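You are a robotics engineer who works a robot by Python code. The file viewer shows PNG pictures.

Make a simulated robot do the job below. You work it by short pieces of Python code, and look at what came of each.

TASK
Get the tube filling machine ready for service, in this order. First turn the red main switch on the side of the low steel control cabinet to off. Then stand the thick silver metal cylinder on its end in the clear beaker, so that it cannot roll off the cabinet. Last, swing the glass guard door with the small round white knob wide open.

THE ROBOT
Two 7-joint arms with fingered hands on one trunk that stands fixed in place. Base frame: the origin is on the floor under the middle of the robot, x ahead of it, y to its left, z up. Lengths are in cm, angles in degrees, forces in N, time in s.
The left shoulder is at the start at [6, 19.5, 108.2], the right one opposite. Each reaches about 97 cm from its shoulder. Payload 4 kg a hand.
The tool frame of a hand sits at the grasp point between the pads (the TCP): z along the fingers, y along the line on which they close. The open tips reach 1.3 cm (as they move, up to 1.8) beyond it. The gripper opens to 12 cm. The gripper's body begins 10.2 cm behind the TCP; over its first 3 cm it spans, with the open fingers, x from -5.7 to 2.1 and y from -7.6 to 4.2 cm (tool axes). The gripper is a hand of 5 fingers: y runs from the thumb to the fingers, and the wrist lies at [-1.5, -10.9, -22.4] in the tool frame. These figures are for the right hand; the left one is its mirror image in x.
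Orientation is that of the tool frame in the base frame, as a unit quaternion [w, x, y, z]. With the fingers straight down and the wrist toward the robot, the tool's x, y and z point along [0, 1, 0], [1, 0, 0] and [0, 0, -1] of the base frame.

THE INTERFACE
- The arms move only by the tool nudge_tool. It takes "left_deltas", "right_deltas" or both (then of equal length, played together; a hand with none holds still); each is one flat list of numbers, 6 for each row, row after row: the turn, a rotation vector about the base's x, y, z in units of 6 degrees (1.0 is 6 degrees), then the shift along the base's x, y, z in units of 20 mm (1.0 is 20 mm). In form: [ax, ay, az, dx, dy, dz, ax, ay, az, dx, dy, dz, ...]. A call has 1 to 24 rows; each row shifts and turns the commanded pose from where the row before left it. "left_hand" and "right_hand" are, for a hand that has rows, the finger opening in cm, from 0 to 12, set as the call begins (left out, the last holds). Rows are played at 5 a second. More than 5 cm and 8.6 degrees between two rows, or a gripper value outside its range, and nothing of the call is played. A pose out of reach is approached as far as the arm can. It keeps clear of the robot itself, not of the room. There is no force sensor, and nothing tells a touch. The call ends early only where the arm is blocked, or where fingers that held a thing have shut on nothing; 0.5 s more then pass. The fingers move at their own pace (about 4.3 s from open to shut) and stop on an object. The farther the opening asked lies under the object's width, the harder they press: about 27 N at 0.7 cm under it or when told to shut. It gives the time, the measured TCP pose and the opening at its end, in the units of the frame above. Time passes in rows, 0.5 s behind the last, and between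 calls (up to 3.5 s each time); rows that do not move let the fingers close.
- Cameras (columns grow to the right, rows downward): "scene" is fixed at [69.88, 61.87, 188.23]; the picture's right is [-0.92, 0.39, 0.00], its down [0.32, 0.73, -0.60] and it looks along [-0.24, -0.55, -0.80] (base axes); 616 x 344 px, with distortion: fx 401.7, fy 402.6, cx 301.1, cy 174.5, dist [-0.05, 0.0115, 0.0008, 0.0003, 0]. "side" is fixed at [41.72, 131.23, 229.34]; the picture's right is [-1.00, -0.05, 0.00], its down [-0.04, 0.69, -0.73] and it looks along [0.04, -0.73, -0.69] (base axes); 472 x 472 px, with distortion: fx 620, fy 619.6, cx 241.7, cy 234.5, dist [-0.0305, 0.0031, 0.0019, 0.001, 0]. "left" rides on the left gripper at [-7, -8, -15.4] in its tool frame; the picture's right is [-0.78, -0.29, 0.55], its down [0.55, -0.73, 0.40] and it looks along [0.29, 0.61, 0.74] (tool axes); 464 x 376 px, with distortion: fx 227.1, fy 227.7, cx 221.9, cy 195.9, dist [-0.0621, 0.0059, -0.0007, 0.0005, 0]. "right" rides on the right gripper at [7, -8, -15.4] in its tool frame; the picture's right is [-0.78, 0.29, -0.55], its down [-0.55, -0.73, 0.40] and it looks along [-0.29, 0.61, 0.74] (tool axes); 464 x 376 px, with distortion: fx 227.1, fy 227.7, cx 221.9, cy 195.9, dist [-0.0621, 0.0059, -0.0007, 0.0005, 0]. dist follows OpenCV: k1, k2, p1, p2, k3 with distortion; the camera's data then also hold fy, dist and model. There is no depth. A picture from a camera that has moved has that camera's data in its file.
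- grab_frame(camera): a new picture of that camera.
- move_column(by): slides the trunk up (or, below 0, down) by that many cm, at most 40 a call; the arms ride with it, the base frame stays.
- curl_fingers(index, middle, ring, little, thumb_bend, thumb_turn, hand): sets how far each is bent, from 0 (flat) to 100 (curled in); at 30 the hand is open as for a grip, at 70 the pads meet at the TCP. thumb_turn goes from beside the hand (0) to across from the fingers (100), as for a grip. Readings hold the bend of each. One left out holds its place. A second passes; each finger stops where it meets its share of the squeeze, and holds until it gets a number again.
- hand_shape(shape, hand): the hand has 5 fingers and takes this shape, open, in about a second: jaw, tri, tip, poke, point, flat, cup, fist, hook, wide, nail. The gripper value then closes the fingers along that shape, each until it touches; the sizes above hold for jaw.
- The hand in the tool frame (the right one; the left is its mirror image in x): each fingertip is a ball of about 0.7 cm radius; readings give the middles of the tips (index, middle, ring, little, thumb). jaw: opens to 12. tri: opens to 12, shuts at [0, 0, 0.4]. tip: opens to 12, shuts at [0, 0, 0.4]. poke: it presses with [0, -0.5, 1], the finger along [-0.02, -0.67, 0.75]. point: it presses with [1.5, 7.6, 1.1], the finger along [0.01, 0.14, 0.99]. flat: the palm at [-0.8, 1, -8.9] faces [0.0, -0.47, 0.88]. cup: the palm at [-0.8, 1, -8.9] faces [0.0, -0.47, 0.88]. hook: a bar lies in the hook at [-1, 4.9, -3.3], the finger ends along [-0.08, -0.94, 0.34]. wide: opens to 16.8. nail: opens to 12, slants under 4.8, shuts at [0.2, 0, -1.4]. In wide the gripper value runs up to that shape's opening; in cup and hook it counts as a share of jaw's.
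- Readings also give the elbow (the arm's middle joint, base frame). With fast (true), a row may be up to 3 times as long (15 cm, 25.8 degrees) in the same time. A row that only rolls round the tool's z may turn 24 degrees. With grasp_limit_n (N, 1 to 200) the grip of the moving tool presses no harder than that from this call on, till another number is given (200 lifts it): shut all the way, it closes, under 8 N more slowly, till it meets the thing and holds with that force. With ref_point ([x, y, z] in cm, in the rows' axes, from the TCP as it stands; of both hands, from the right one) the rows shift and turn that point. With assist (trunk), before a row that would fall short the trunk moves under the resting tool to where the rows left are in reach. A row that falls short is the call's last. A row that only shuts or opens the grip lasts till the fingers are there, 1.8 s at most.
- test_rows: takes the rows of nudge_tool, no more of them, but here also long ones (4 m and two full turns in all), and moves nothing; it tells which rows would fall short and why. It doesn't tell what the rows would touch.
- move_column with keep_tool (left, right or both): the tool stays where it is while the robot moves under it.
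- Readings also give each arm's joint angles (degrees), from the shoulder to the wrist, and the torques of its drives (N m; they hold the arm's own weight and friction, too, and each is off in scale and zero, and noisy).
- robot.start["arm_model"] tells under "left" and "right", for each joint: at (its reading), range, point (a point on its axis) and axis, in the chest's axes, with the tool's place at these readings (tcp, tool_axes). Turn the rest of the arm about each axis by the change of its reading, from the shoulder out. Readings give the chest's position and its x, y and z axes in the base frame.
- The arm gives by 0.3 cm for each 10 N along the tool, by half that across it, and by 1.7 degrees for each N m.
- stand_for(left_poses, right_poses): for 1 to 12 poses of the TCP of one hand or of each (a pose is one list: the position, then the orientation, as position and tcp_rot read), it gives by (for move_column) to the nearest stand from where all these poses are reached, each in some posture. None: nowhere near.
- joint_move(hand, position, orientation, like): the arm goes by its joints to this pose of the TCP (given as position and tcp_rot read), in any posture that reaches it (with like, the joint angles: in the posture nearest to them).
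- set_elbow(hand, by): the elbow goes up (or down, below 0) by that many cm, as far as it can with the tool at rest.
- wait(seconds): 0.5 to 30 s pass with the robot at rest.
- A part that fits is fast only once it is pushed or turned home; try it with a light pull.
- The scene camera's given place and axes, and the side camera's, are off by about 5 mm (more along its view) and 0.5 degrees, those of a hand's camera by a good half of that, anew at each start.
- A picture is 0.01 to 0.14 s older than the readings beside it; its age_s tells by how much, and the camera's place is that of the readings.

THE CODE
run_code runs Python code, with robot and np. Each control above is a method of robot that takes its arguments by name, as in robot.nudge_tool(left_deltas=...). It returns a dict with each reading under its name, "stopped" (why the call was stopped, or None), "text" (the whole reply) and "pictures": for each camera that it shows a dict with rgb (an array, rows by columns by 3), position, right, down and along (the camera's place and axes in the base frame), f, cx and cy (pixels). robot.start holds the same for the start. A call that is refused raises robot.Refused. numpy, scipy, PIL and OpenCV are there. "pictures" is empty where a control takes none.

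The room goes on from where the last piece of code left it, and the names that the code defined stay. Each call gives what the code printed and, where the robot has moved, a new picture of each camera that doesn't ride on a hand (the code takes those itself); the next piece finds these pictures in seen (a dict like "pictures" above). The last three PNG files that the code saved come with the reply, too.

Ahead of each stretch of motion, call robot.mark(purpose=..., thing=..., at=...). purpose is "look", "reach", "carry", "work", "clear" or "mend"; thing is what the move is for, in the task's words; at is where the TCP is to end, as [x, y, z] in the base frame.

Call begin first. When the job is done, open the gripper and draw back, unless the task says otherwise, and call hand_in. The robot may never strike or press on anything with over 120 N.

Request:
begin()

```text
The code runs in /workdir/runs/start0.
time: 0.0
left_position: [55.53, 25.82, 122.63]
left_tcp_rot: [0.0, 0.707, 0.707, -0.001]
left_gripper_width: 11.97
left_shape: jaw
left_bend: [30.0, 30.0, 30.0, 30.0, 30.0, 97.0]
left_fingertips: [[-0.58, 6.71, 0.47], [1.07, 6.63, 0.52], [2.8, 6.84, 0.06], [4.3, 6.91, -1.83], [-0.06, -6.67, 0.15]]
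left_joint angles: [-12.4, -2.2, 3.4, 100.7, -32.5, 52.3, 22.5]
left_joint torques: [-3.96, -9.47, 3.31, -10.43, -1.14, -0.92, 0.18]
left_elbow: [8.28, 30.88, 141.77]
right_position: [61.07, -22.62, 128.6]
right_tcp_rot: [-0.001, 0.707, 0.707, -0.001]
right_gripper_width: 11.97
right_shape: jaw
right_bend: [30.0, 30.0, 30.0, 30.0, 30.0, 97.0]
right_fingertips: [[0.62, 6.74, 0.5], [-1.09, 6.62, 0.51], [-2.77, 6.85, 0.0], [-4.24, 6.88, -1.8], [0.02, -6.72, 0.18]]
right_joint angles: [-21.8, 10.0, -1.9, 78.9, -31.1, 62.7, 20.7]
right_joint torques: [-3.98, -14.37, 3.7, -6.18, -1.02, -0.62, 0.04]
right_elbow: [15.31, -27.43, 141.39]
trunk travel left (down, up): [-50.4, 8.6]
chest position: [0.2, 0.07, 108.32]
chest axes: [[1.0, -0.0002, -0.0015], [0.0002, 1.0, -0.0001], [0.0015, 0.0001, 1.0]]
at 0 s; pictures: scene, side
```

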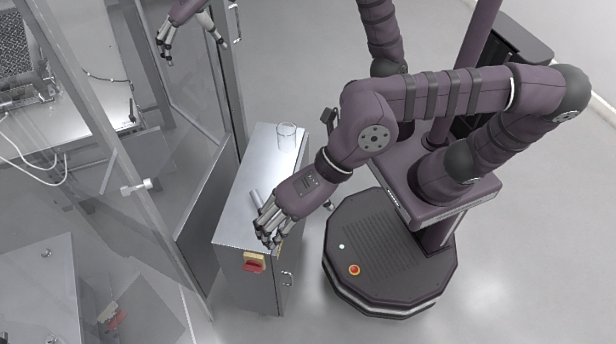

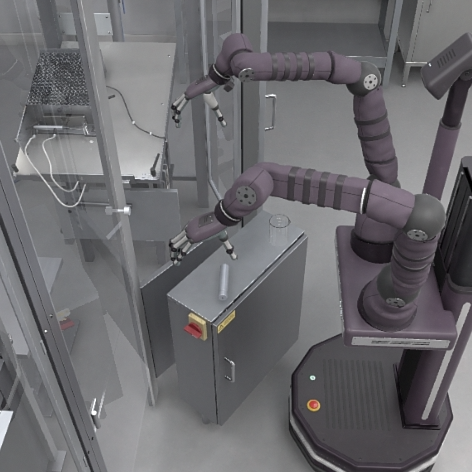

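```python
from PIL import Image
import cv2
print(robot.start.keys())
print(robot.start['arm_model'])
P={}
for c in ['scene','side','left','right']:
    r=robot.grab_frame(camera=c)
    P[c]=r['pictures'][c]
    print(c,{k:v for k,v in P[c].items() if k!='rgb'})
def save(p,name,box=None,s=3):
    im=Image.fromarray(p['rgb'] if isinstance(p,dict) else p)
    if box: im=im.crop(box)
    im=im.resize((int(im.width*s),int(im.height*s)),Image.BICUBIC)
    im.save(name)
save(P['scene'],'a.png',s=2.5)
save(P['side'],'b.png',s=2.5)
save(P['left'],'c.png',s=2.5)
save(P['right'],'d.png',s=2.5)
```

```text
dict_keys(['stopped', 'text', 'time', 'left_position', 'left_tcp_rot', 'left_gripper_width', 'left_shape', 'left_bend', 'left_fingertips', 'left_joint angles', 'left_joint torques', 'left_elbow', 'right_position', 'right_tcp_rot', 'right_gripper_width', 'right_shape', 'right_bend', 'right_fingertips', 'right_joint angles', 'right_joint torques', 'right_elbow', 'trunk travel left (down, up)', 'chest position', 'chest axes', 'pictures', 'arm_model'])
{'left': {'at': [-12.35, -2.2, 3.43, 100.72, -32.49, 52.35, 22.49], 'range': [[-129.0, 129.0], [-84.0, 118.0], [-147.0, 147.0], [2.0, 147.0], [-164.0, 164.0], [-115.0, 115.0], [-172.0, 172.0]], 'point': [[5.86, 13.75, -15.57], [5.84, 19.45, 0.04], [5.43, 23.15, 9.93], [8.09, 30.88, 33.5], [19.4, 28.57, 36.54], [44.27, 27.28, 36.94], [48.5, 27.28, 31.35]], 'axis': [[-0.0014, 0.3428, 0.9394], [0.2144, 0.9177, -0.3345], [0.0389, -0.3502, -0.9359], [0.2723, 0.9048, -0.3273], [-0.9519, 0.303, 0.0458], [0.3052, 0.9239, 0.2309], [-0.6034, 0.0001, 0.7974]], 'slides': [False, False, False, False, False, False, False], 'tcp': [55.18, 25.78, 14.59], 'tool_axes': [[0.0002, 1.0, 0.0001], [1.0, -0.0002, 0.002], [0.002, 0.0001, -1.0]]}, 'right': {'at':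 [-21.79, 10.03, -1.87, 78.91, -31.06, 62.7, 20.7], 'range': [[-129.0, 129.0], [-84.0, 118.0], [-147.0, 147.0], [2.0, 147.0], [-164.0, 164.0], [-115.0, 115.0], [-172.0, 172.0]], 'point': [[5.86, -13.78, -15.58], [5.84, -19.48, 0.04], [7.53, -22.4, 10.05], [14.98, -27.83, 33.23], [25.53, -25.57, 38.31], [49.96, -24.09, 42.96], [54.19, -24.08, 37.38]], 'axis': [[0.0014, 0.343, -0.9393], [-0.3716, 0.8722, 0.318], [0.1603, -0.2771, 0.9474], [-0.3415, 0.8849, 0.3166], [0.9397, 0.314, 0.1359], [-0.2818, 0.9355, -0.2131], [0.6034, 0.0001, -0.7975]], 'slides': [False, False, False, False, False, False, False], 'tcp': [60.87, -22.58, 20.61], 'tool_axes': [[0.0001, 1.0, 0.0002], [1.0, -0.0001, 0.002], [0.002, 0.0002, -1.0]]}}
scene {'position': array([ 69.88,  61.87, 188.23]), 'right': array([-0.9189,  0.3945,  0.    ]), 'down': array([ 0.3155,  0.7348, -0.6005]), 'along': array([-0.2369, -0.5518, -0.7996]), 'f': 401.7, 'cx': 301.1, 'cy': 174.5, 'fy': 402.6, 'dist': array([-0.05  ,  0.0115,  0.0008,  0.0003,  0.    ]), 'model': 'radial', 'age_s': 0.118}
side {'position': array([ 41.72, 131.23, 229.34]), 'right': array([-0.9987, -0.051 ,  0.    ]), 'down': array([-0.035 ,  0.6852, -0.7275]), 'along': array([ 0.0371, -0.7265, -0.6861]), 'f': 620.0, 'cx': 241.7, 'cy': 234.5, 'fy': 619.6, 'dist': array([-0.0305,  0.0031,  0.0019,  0.001 ,  0.    ]), 'model': 'radial', 'age_s': 0.1}
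left {'position': array([ 47.58,  18.77, 137.99]), 'right': array([-0.2916, -0.785 , -0.5466]), 'down': array([-0.7343,  0.5499, -0.3981]), 'along': array([ 0.6131,  0.2852, -0.7368]), 'f': 227.1, 'cx': 221.9, 'cy': 195.9, 'fy': 227.7, 'dist': array([-0.0621,  0.0059, -0.0007,  0.0005,  0.    ]), 'model': 'radial', 'age_s': 0.115}
right {'position': array([ 53.22, -15.52, 144.1 ]), 'right': array([ 0.291 , -0.7844,  0.5477]), 'down': array([-0.7358, -0.5494, -0.396 ]), 'along': array([ 0.6116, -0.2877, -0.7371]), 'f': 227.1, 'cx': 221.9, 'cy': 195.9, 'fy': 227.7, 'dist': array([-0.0621,  0.0059, -0.0007,  0.0005,  0.    ]), 'model': 'radial', 'age_s': 0.112}
at 0 s; pictures: b.png, c.png, d.png
```

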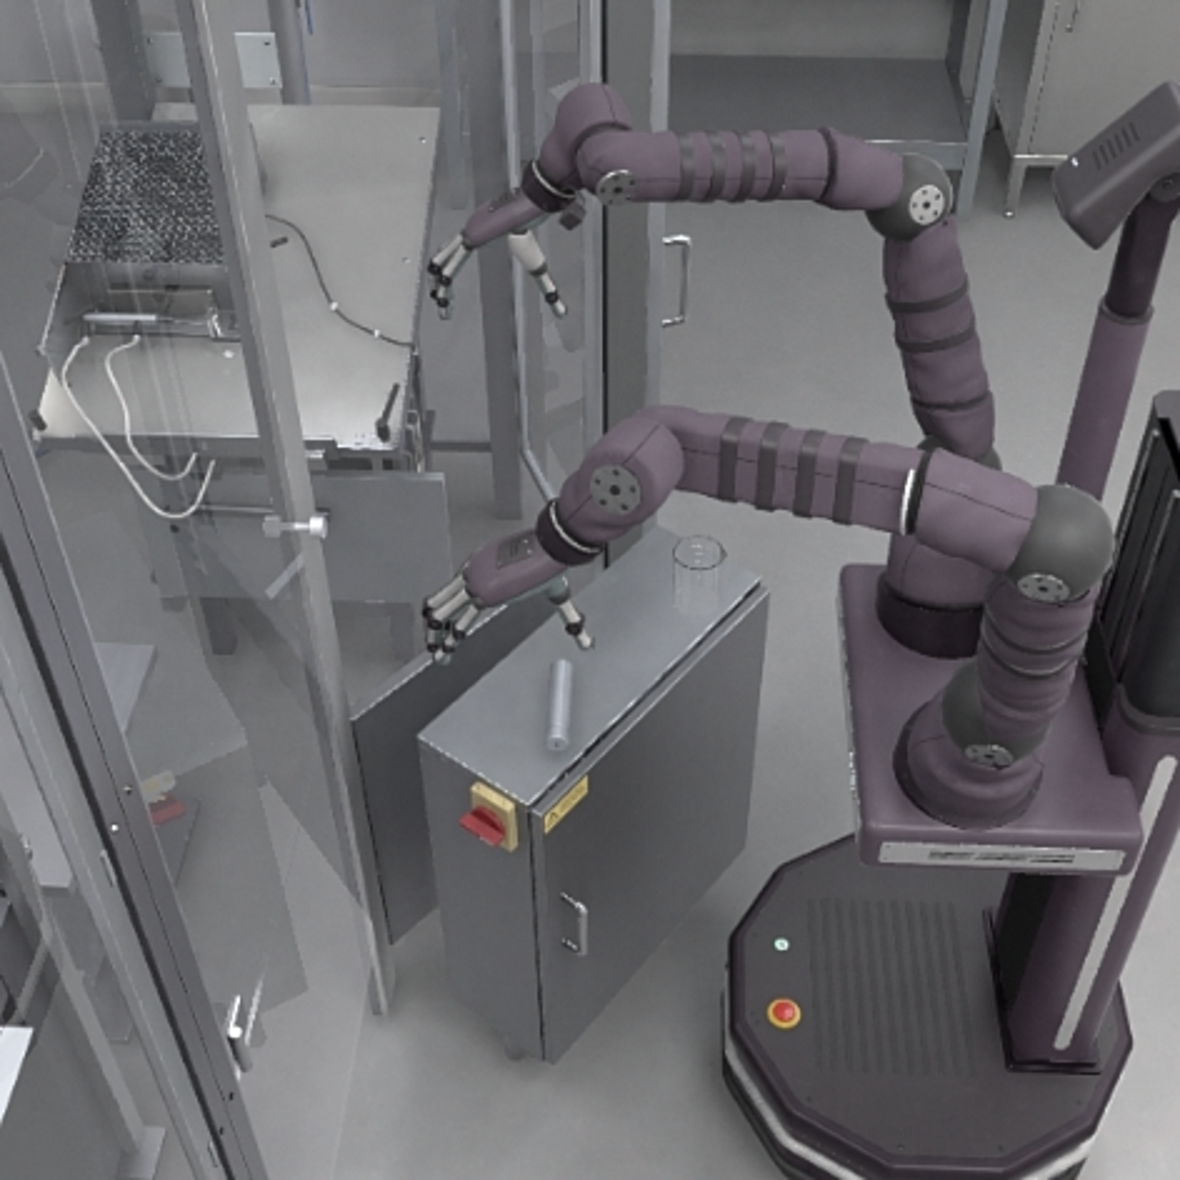

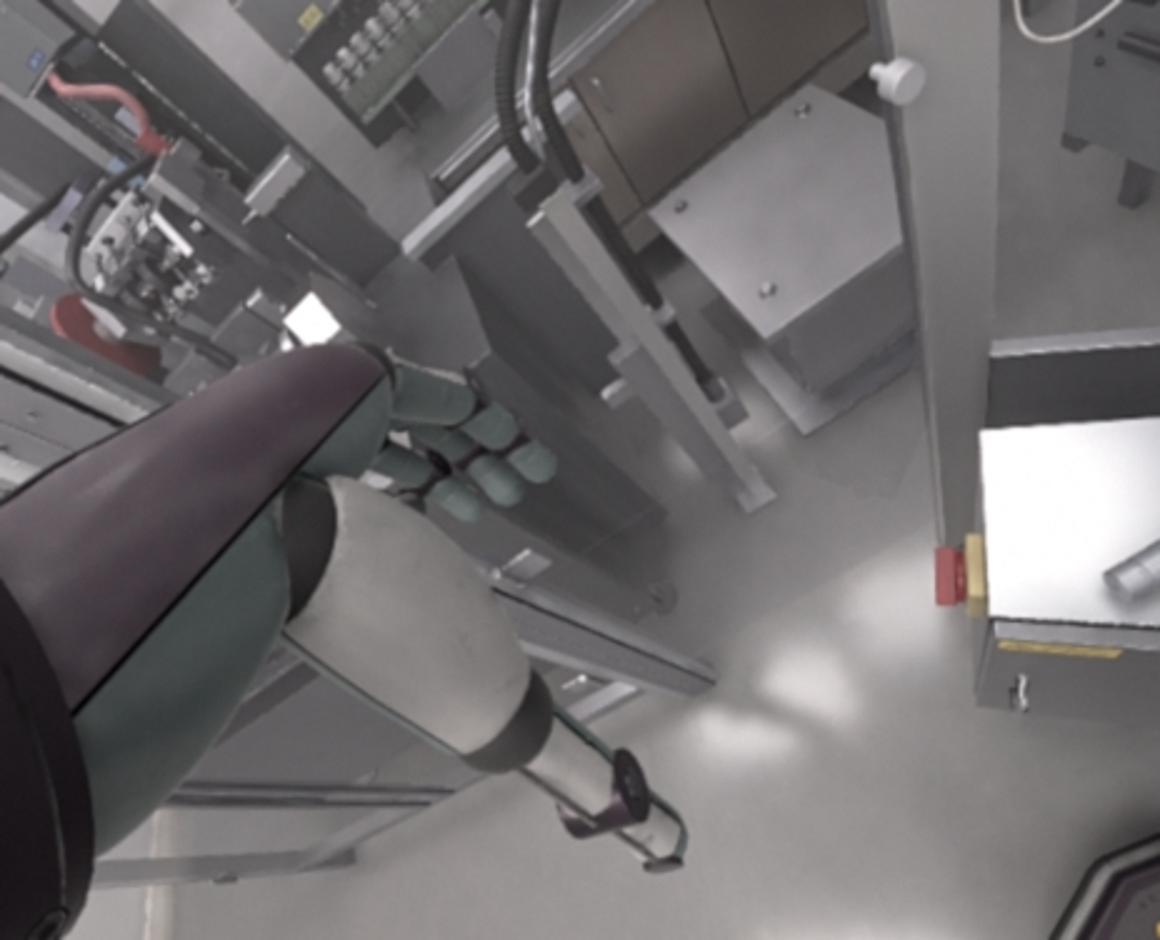

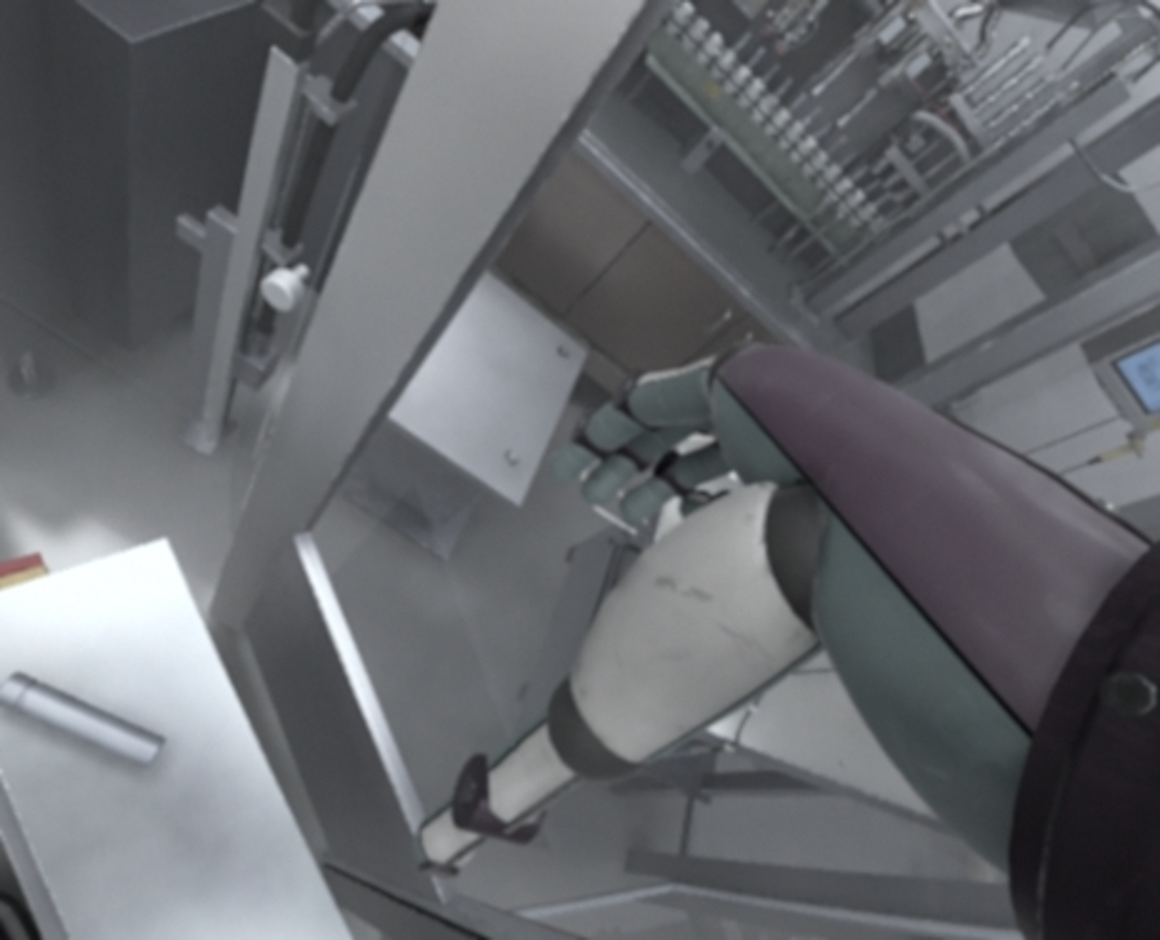

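```python
save(P['scene'],'a.png',s=2.5)
save(P['scene'],'b.png',box=(200,110,330,300),s=6)
save(P['side'],'c.png',box=(160,200,320,360),s=7)
```

```text
at 0 s; pictures: a.png, b.png, c.png
```

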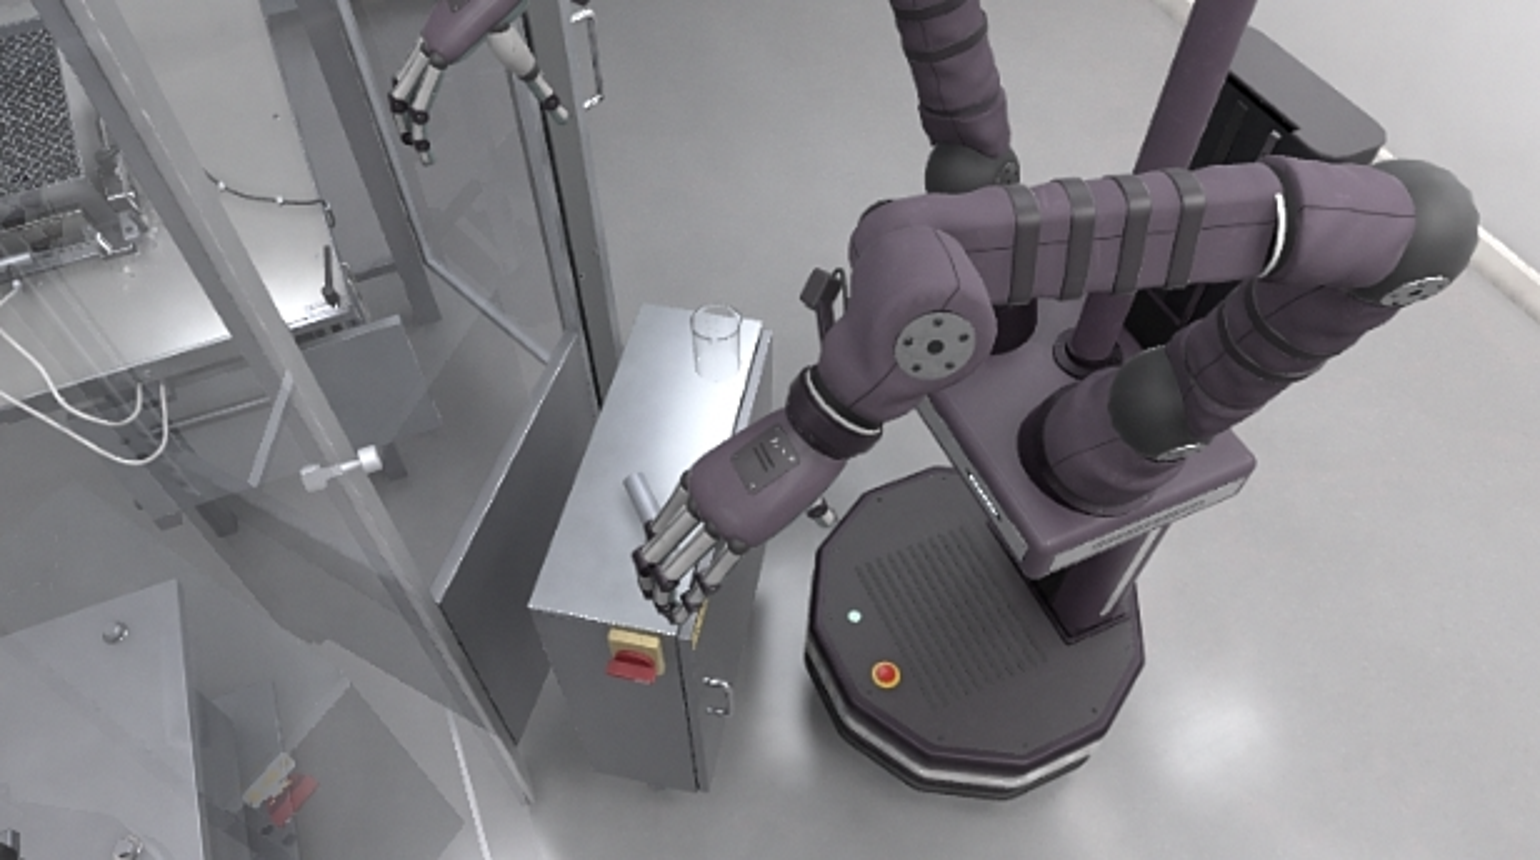

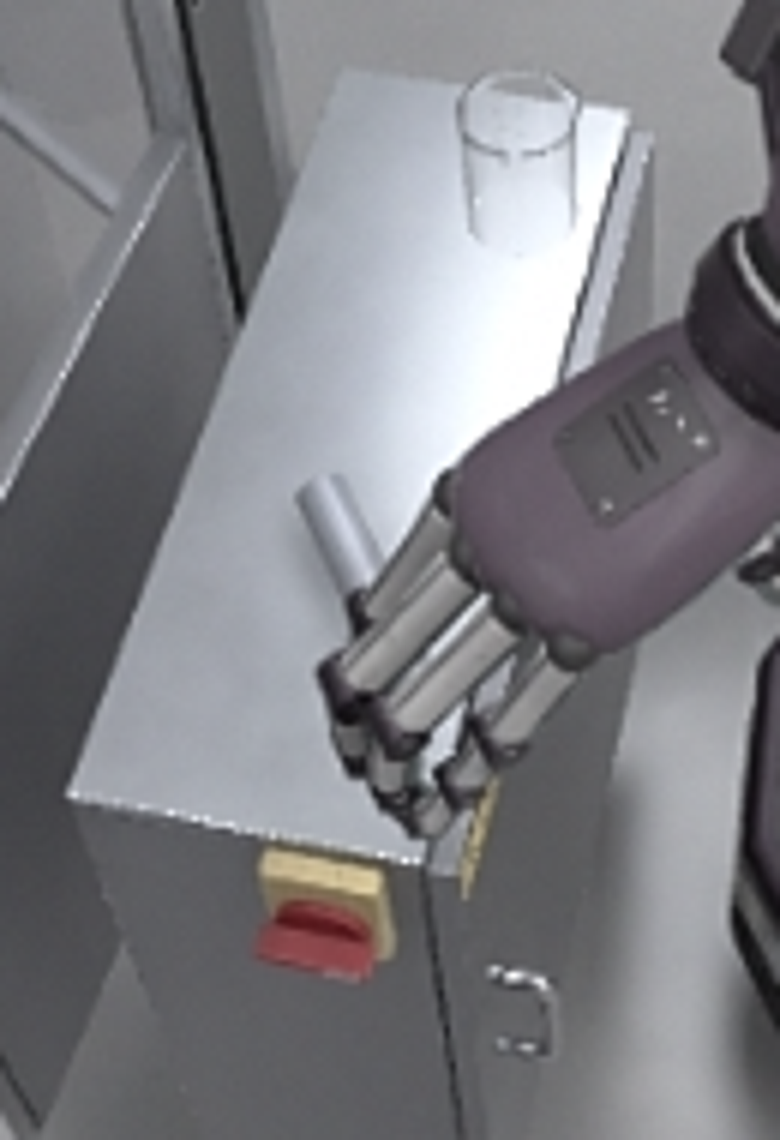

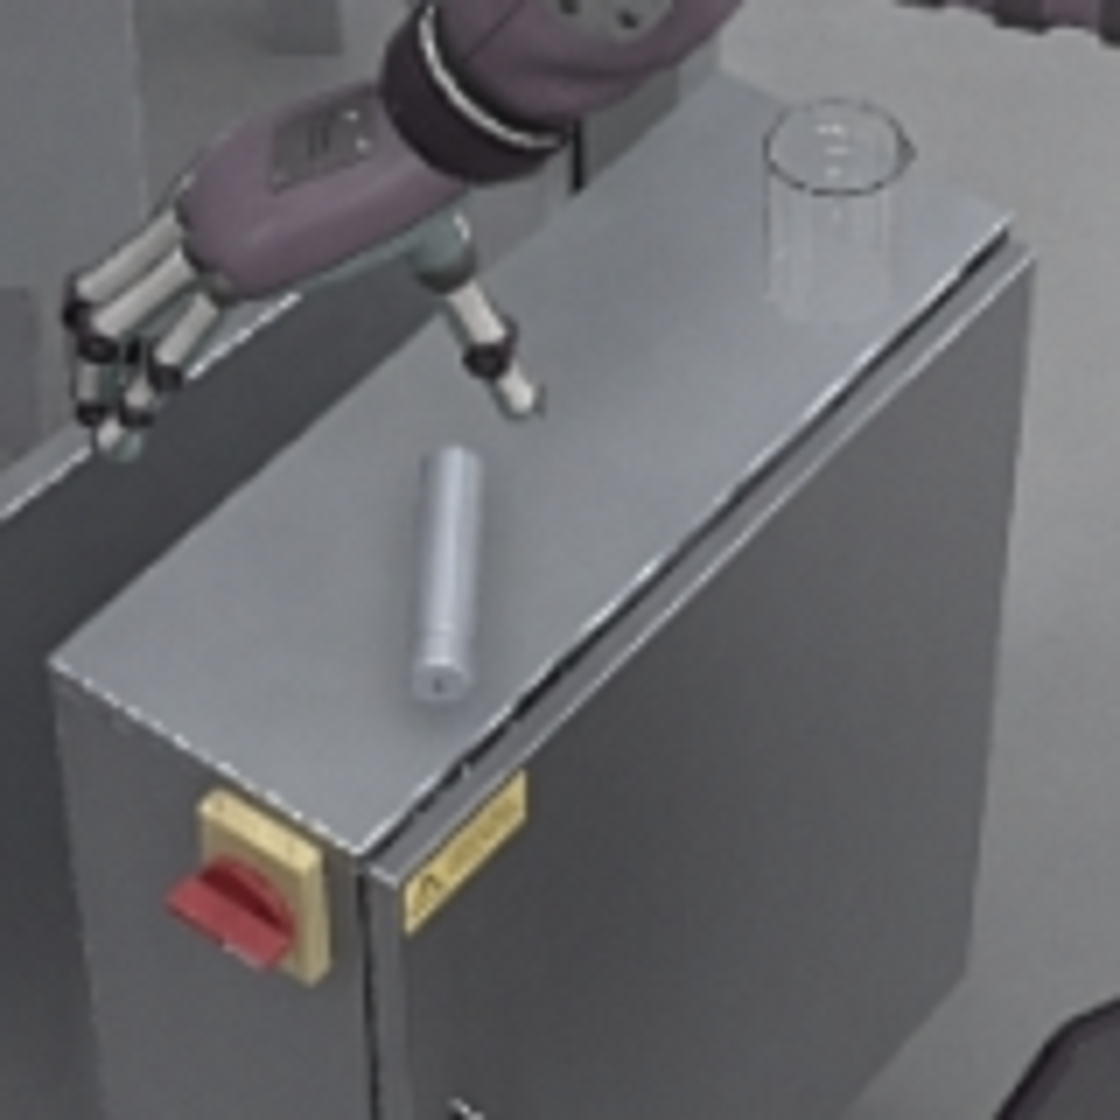

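```python
from scipy.spatial.transform import Rotation as Rot
from scipy.optimize import least_squares
np.set_printoptions(precision=2,suppress=True,linewidth=150)
def Kof(p): return np.array([[p['f'],0,p['cx']],[0,p['fy'],p['cy']],[0,0,1.]])
def Rof(p): return np.array([p['right'],p['down'],p['along']],float)
def ray(p,uv):
    n=cv2.undistortPointsIter(np.array([[uv]],float),Kof(p),np.array(p['dist'],float),None,None,(3,50,1e-9))[0,0]
    d=Rof(p).T@np.array([n[0],n[1],1.]);return np.array(p['position'],float),d/np.linalg.norm(d)
def proj(p,X):
    X=np.atleast_2d(np.array(X,float))
    c=(X-p['position'])@Rof(p).T
    uv,_=cv2.projectPoints(c,np.zeros(3),np.zeros(3),Kof(p),np.array(p['dist'],float))
    return uv[:,0,:]
def tri(obs):
    A=np.zeros((3,3));b=np.zeros(3)
    for p,uv in obs:
        o,d=ray(p,uv);M=np.eye(3)-np.outer(d,d);A+=M;b+=M@o
    X=np.linalg.solve(A,b)
    return X,[np.round(proj(p,X)[0]-np.array(uv),1) for p,uv in obs]
def onz(p,uv,z):
    o,d=ray(p,uv);return o+d*(z-o[2])/d[2]
def U(x,y,s=2.5,o=(0,0)): return (x/s-0.5+o[0],y/s-0.5+o[1])
sc=lambda x,y:(P['scene'],U(x,y,6,(200,110)))
si=lambda x,y:(P['side'],U(x,y,7,(160,200)))
S=lambda x,y:(P['scene'],U(x,y))
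D=lambda x,y:(P['side'],U(x,y))
L=lambda x,y:(P['left'],U(x,y))
R=lambda x,y:(P['right'],U(x,y))
F={
'cab far-left corner':[sc(69,797),si(49,660),L(980,432),R(165,539)],
'cab near-left corner':[sc(424,863),si(360,851),L(990,617)],
'cab near-right':[sc(628,110),si(1012,214)],
'cab far-right':[sc(343,70),si(722,65)],
'beaker rim':[sc(518,113),si(835,146)],
'cyl far end':[sc(318,490),si(455,460),R(155,750)],
'cyl near end':[si(440,684),L(1115,587),R(8,688)],
'knob':[S(371,460),D(318,526),L(903,82),R(280,290)],
'switch bar far':[sc(256,952),si(167,903),L(937,549)],
'switch bar near':[sc(370,975),si(268,965),L(937,603)],
'thumbL':[S(829,519),D(586,642)],
'thumbR':[S(563,116),D(561,311)],
'post foot':[S(528,800),D(381,1012)],
}
X={}
for k,v in F.items():
    X[k],e=tri(v);print(k,X[k],e)
```

```text
cab far-left corner [73.21 -2.37 75.7 ] [array([-1.1,  1.1]), array([ 0.2, -1.1]), array([0.7, 1.2]), array([-0.3,  0. ])]
cab near-left corner [57.59  8.47 75.96] [array([-1.1,  1.1]), array([ 0.3, -1. ]), array([0.7, 1.7])]
cab near-right [ 27.35 -34.43  76.75] [array([-0.2,  1.2]), array([ 0.6, -1.1])]
cab far-right [ 42.72 -44.82  77.05] [array([-0.1,  0.7]), array([ 0.3, -0.6])]
beaker rim [ 36.87 -28.62  86.19] [array([-0.2,  1.1]), array([ 0.5, -0.9])]
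cyl far end [ 55.08 -13.99  77.93] [array([-0.5,  0.9]), array([-0.3, -0.7]), array([-1. ,  1.5])]
cyl near end [54.98 -0.63 76.65] [array([-0.8, -0.2]), array([1. , 1.6]), array([ 0.4, -0.3])]
knob [ 81.97  -3.72 110.32] [array([-1. ,  1.1]), array([ 1.2, -0.2]), array([0.7, 0. ]), array([ 0.4, -0.8])]
switch bar far [66.82  7.17 70.14] [array([-1. ,  1.6]), array([ 0.4, -1.4]), array([0.7, 1.3])]
switch bar near [61.86 10.67 70.34] [array([-1.4,  1.3]), array([ 0.1, -1.3]), array([0.8, 2.1])]
thumbL [ 48.77  26.88 123.75] [array([-0.4,  1.1]), array([ 0.6, -0.7])]
thumbR [ 54.53 -19.88 130.54] [array([0.2, 1.1]), array([ 0.1, -0.9])]
post foot [86.53 -8.28 -2.96] [array([-0.8,  0.8]), array([ 1.1, -0.4])]
at 0 s; pictures: none, as the robot has not moved
```

```python
def avg(c,n=8):
    a=[]
    for i in range(n):
        p=robot.grab_frame(camera=c)['pictures'][c];a.append(p['rgb'].astype(float))
    p=dict(p);p['rgb']=np.clip(np.mean(a,0)+.5,0,255).astype(np.uint8);p['sd']=np.std(a,0).mean();return p
for c in P:
    P[c]=avg(c);print(c,P[c]['sd'])
def crop(p,box,s,gain=None):
    a=p['rgb'] if isinstance(p,dict) else p
    im=Image.fromarray(a).crop(box);im=im.resize((int(im.width*s),int(im.height*s)),Image.BICUBIC)
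    return im
def mont(ims,name):
    W=sum(i.width for i in ims);H=max(i.height for i in ims)
    o=Image.new('RGB',(W,H));x=0
    for i in ims:o.paste(i,(x,0));x+=i.width
    o.save(name)
mont([crop(P['scene'],(234,243,274,283),14),crop(P['side'],(176,306,216,346),14),crop(P['left'],(364,210,404,250),14)],'a.png')
save(P['side'],'b.png',box=(0,0,200,472),s=3)
save(P['scene'],'c.png',box=(0,0,260,344),s=4)
print(robot.grab_frame(camera='left')['text'])
```

```text
scene 0.7702880508103689
side 0.7104676173905458
left 4.100152506906927
right 3.804042941975971
taken
at 0 s; pictures: a.png, b.png, c.png
```

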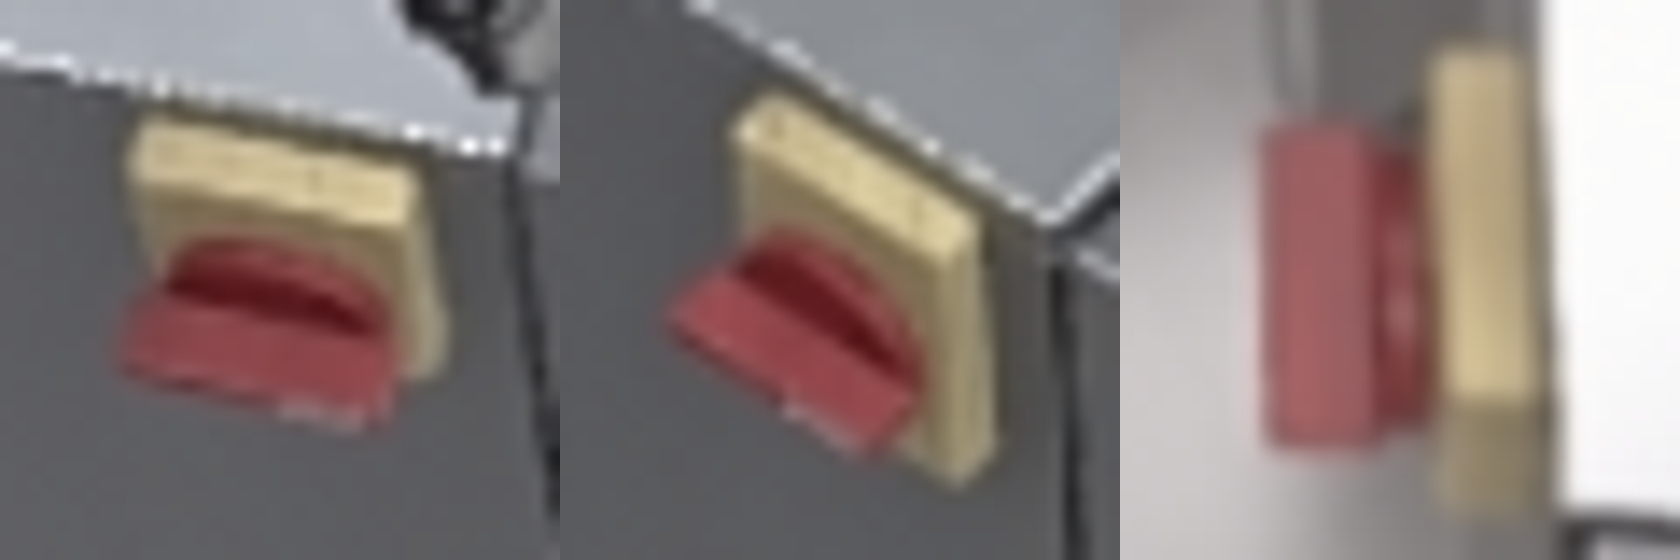

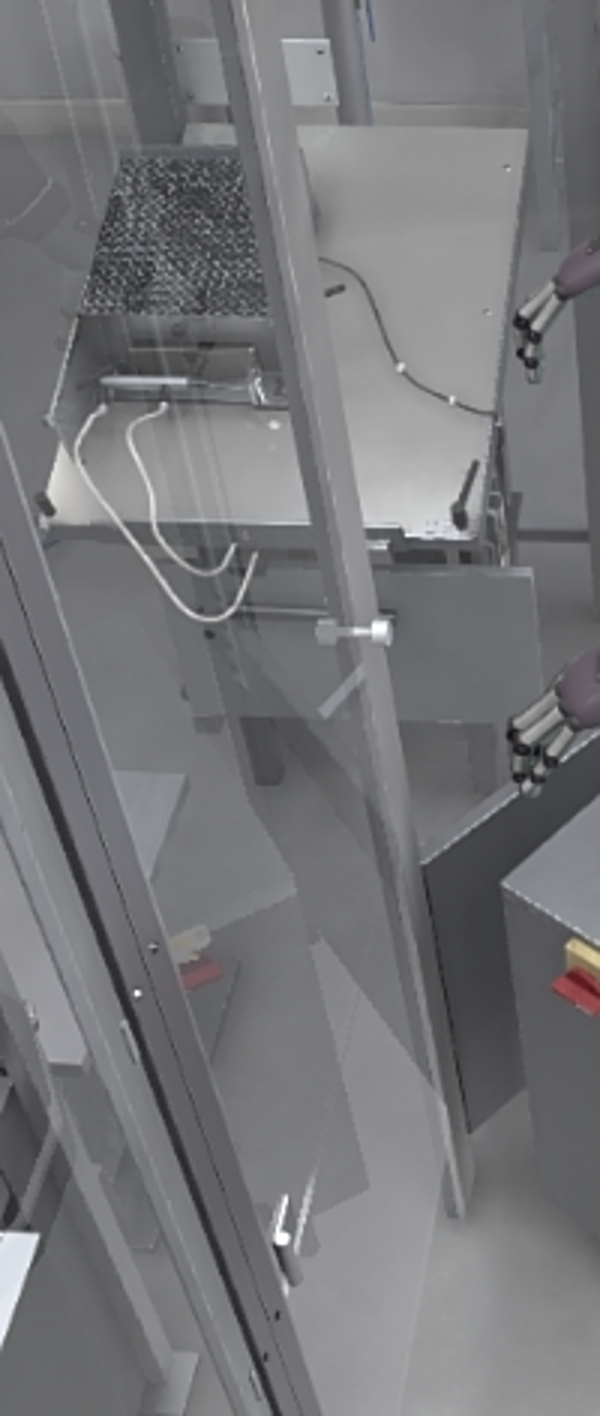

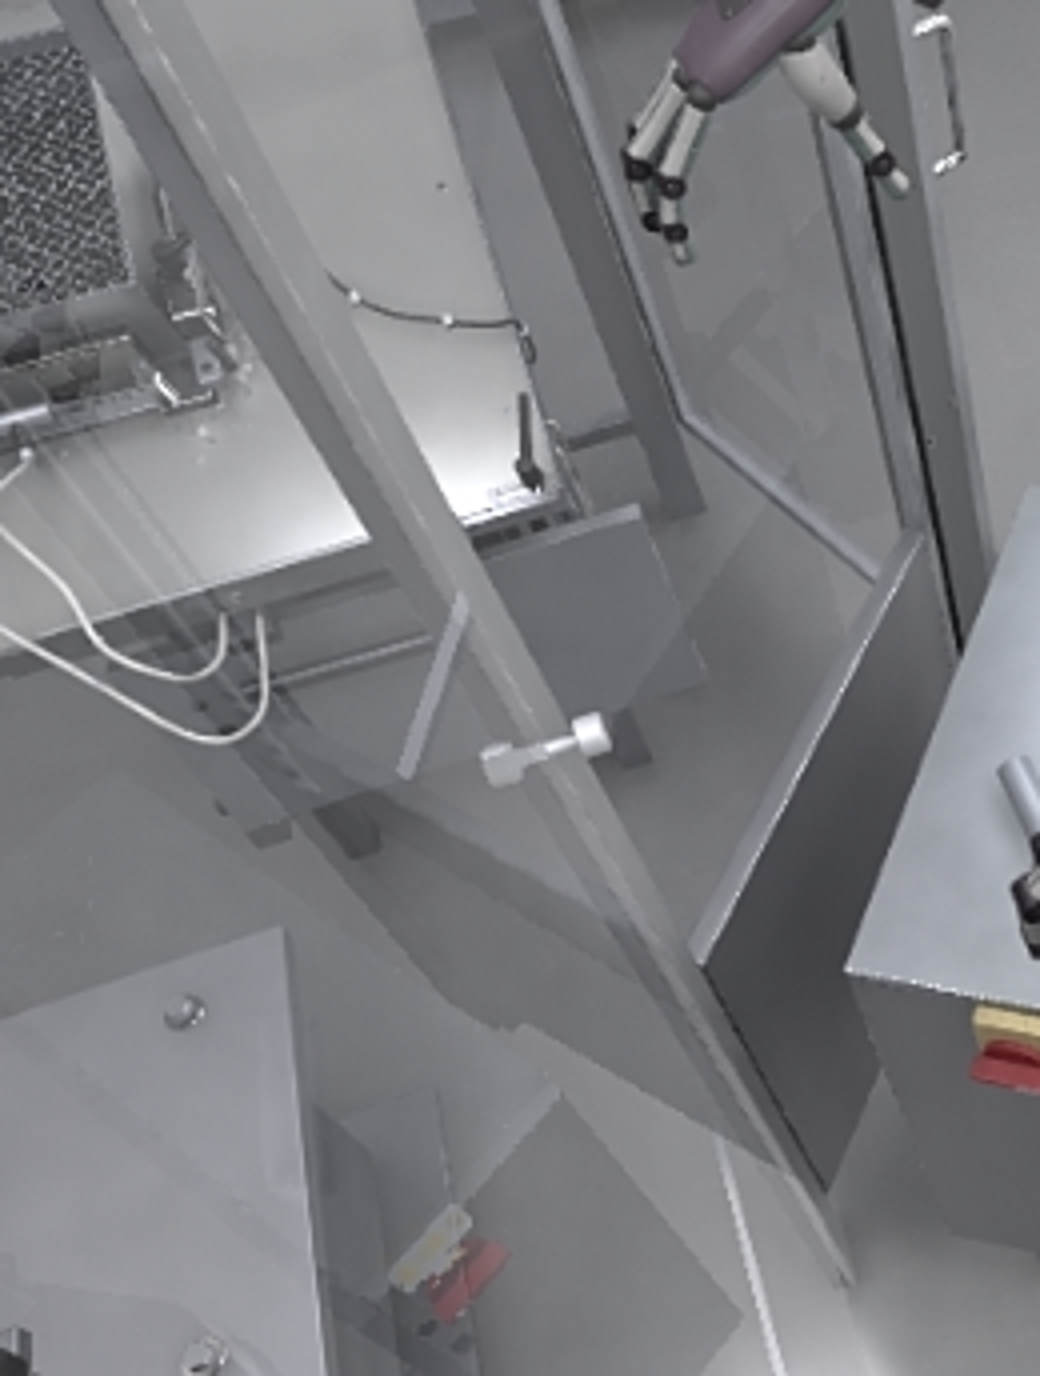

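```python
from PIL import ImageOps, ImageDraw
ac=lambda im:ImageOps.autocontrast(im,cutoff=0.2,preserve_tone=True)
mont([ac(crop(P['scene'],(85,290,145,344),12)),ac(crop(P['side'],(30,295,90,355),12))],'a.png')
mont([ac(crop(P['side'],(30,290,170,472),7))],'b.png')
mont([ac(crop(P['left'],(170,180,330,330),7))],'c.png')
```

```text
at 0 s; pictures: a.png, b.png, c.png
```

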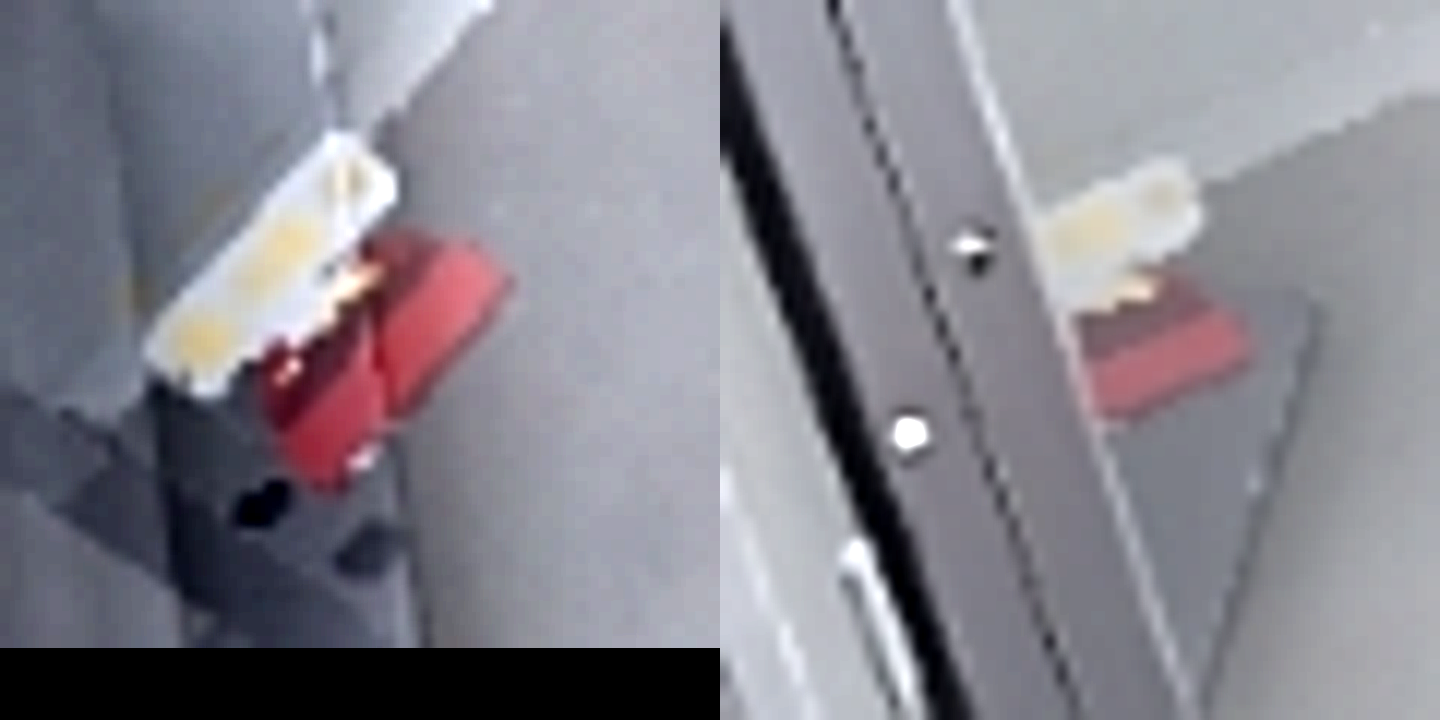

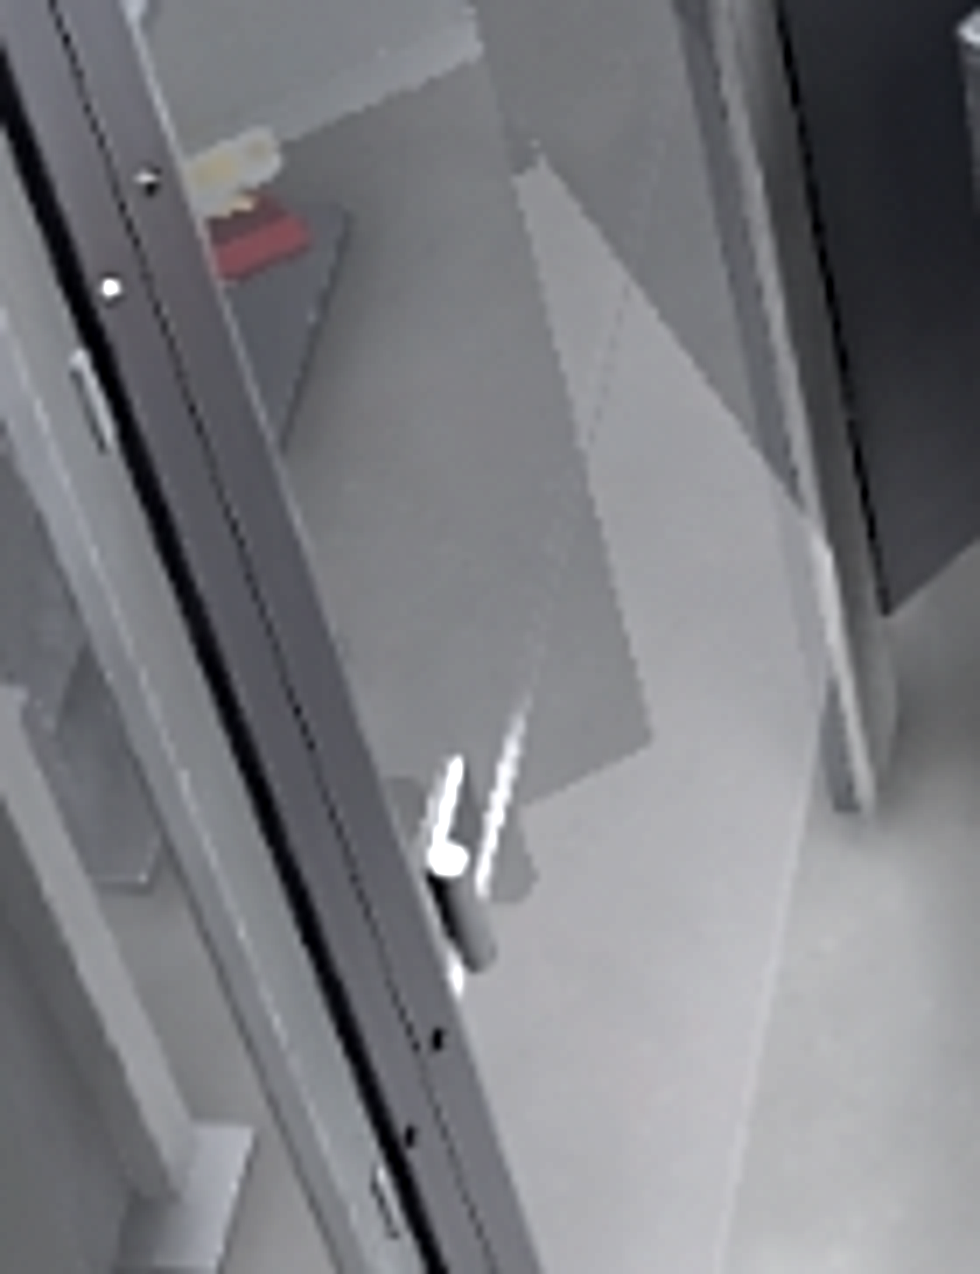

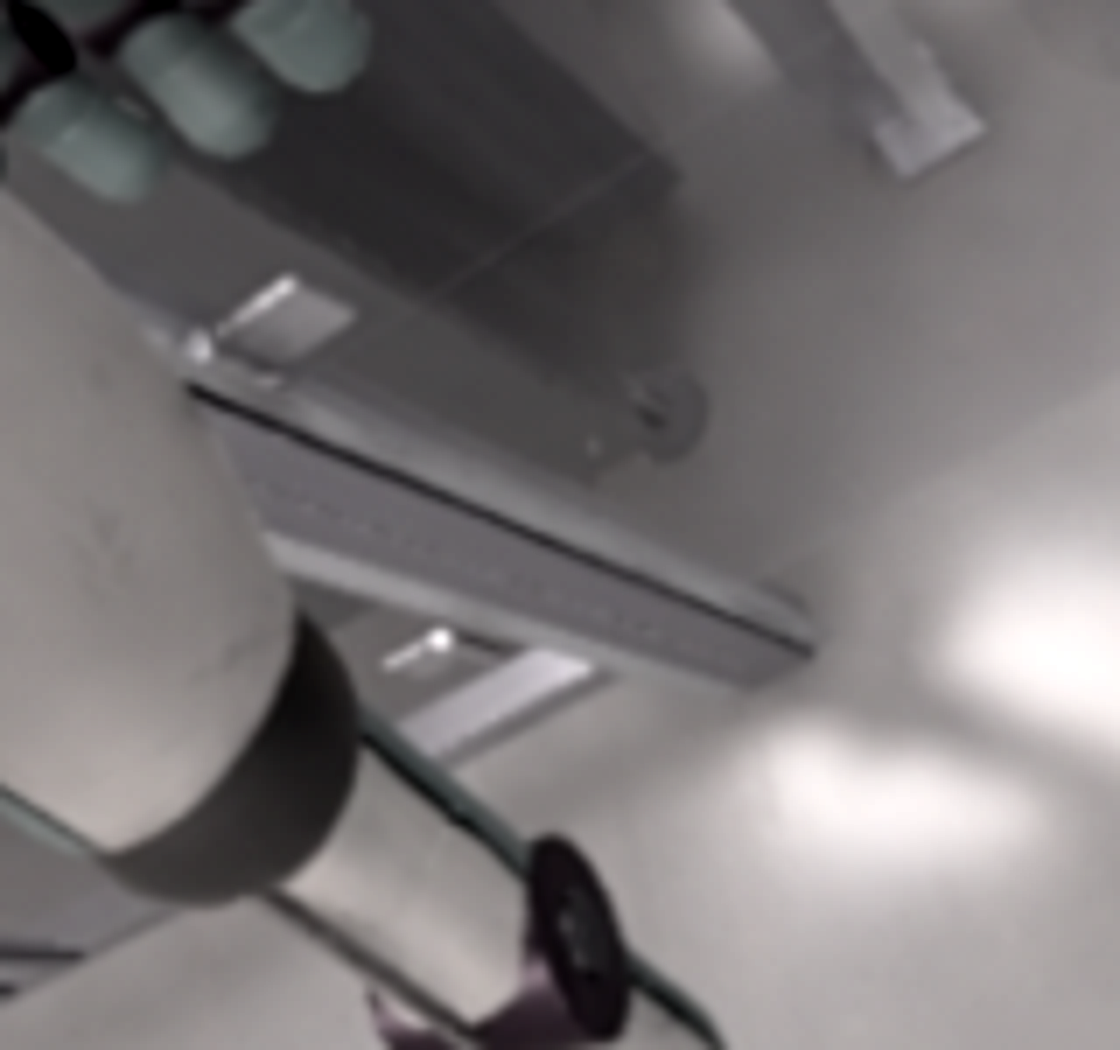

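```python
print(tri([(P['side'],U(447,857,7,(30,290))),(P['left'],U(200,347,7,(170,180)))]))
def patches(items,name,h=12,s=12,cols=5):
    # items: (pic, (u,v) centre, label); draws grid ticks; returns boxes
    n=len(items);W=2*h*s;rows=(n+cols-1)//cols
    o=Image.new('RGB',(W*min(cols,n),W*rows));B=[]
    for i,(p,uv,l) in enumerate(items):
        u,v=int(round(uv[0])),int(round(uv[1]));box=(u-h,v-h,u+h,v+h)
        im=ac(crop(p,box,s));d=ImageDraw.Draw(im)
        x=(uv[0]+.5-box[0])*s;y=(uv[1]+.5-box[1])*s
        d.ellipse((x-2,y-2,x+2,y+2),fill=(0,255,0));d.text((3,3),f'{i} {l}',fill=(255,255,0))
        o.paste(im,((i%cols)*W,(i//cols)*W));B.append((p,box[0]-(i%cols)*2*h,box[1]-(i//cols)*2*h))
    o.save(name)
    return lambda i,x,y:(B[i][0],U(x,y,s,B[i][1:]))
for c in P:P[c]['name']=c
def q2R(q): return Rot.from_quat([q[1],q[2],q[3],q[0]]).as_matrix()
def R2q(M):
    q=Rot.from_matrix(M).as_quat();return [q[3],q[0],q[1],q[2]]
st=robot.start
def tips(r,h): return np.array(r[h+'_position'])+np.array(r[h+'_fingertips'])@q2R(r[h+'_tcp_rot']).T
it=[]
for c in ['scene','side']:
    for h in ['left','right']:
        T=tips(st,h)
        for j in [4,1]:
            it.append((P[c],proj(P[c],T[j])[0],f'{c} {h} {j}'))
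for h in ['left','right']:
    T=tips(st,h)
    for j in [4,0,1]: it.append((P[h],proj(P[h],T[j])[0],f'{h} {j}'))
pa=patches(it,'a.png',h=14,s=10)
it=[]
for k in ['cab far-left corner','cab near-left corner','knob','cyl far end','cyl near end']:
    for p,uv in F[k]:
        c=[n for n in P if np.allclose(P[n]['position'],p['position'],atol=1)][0]
        it.append((P[c],uv,k+' '+c))
pb=patches(it,'b.png',h=14,s=10)
```

```text
(array([84.04, 49.31, 87.74]), [array([-0.3, -0.1]), array([0.1, 0.3])])
at 0 s; pictures: a.png, b.png
```

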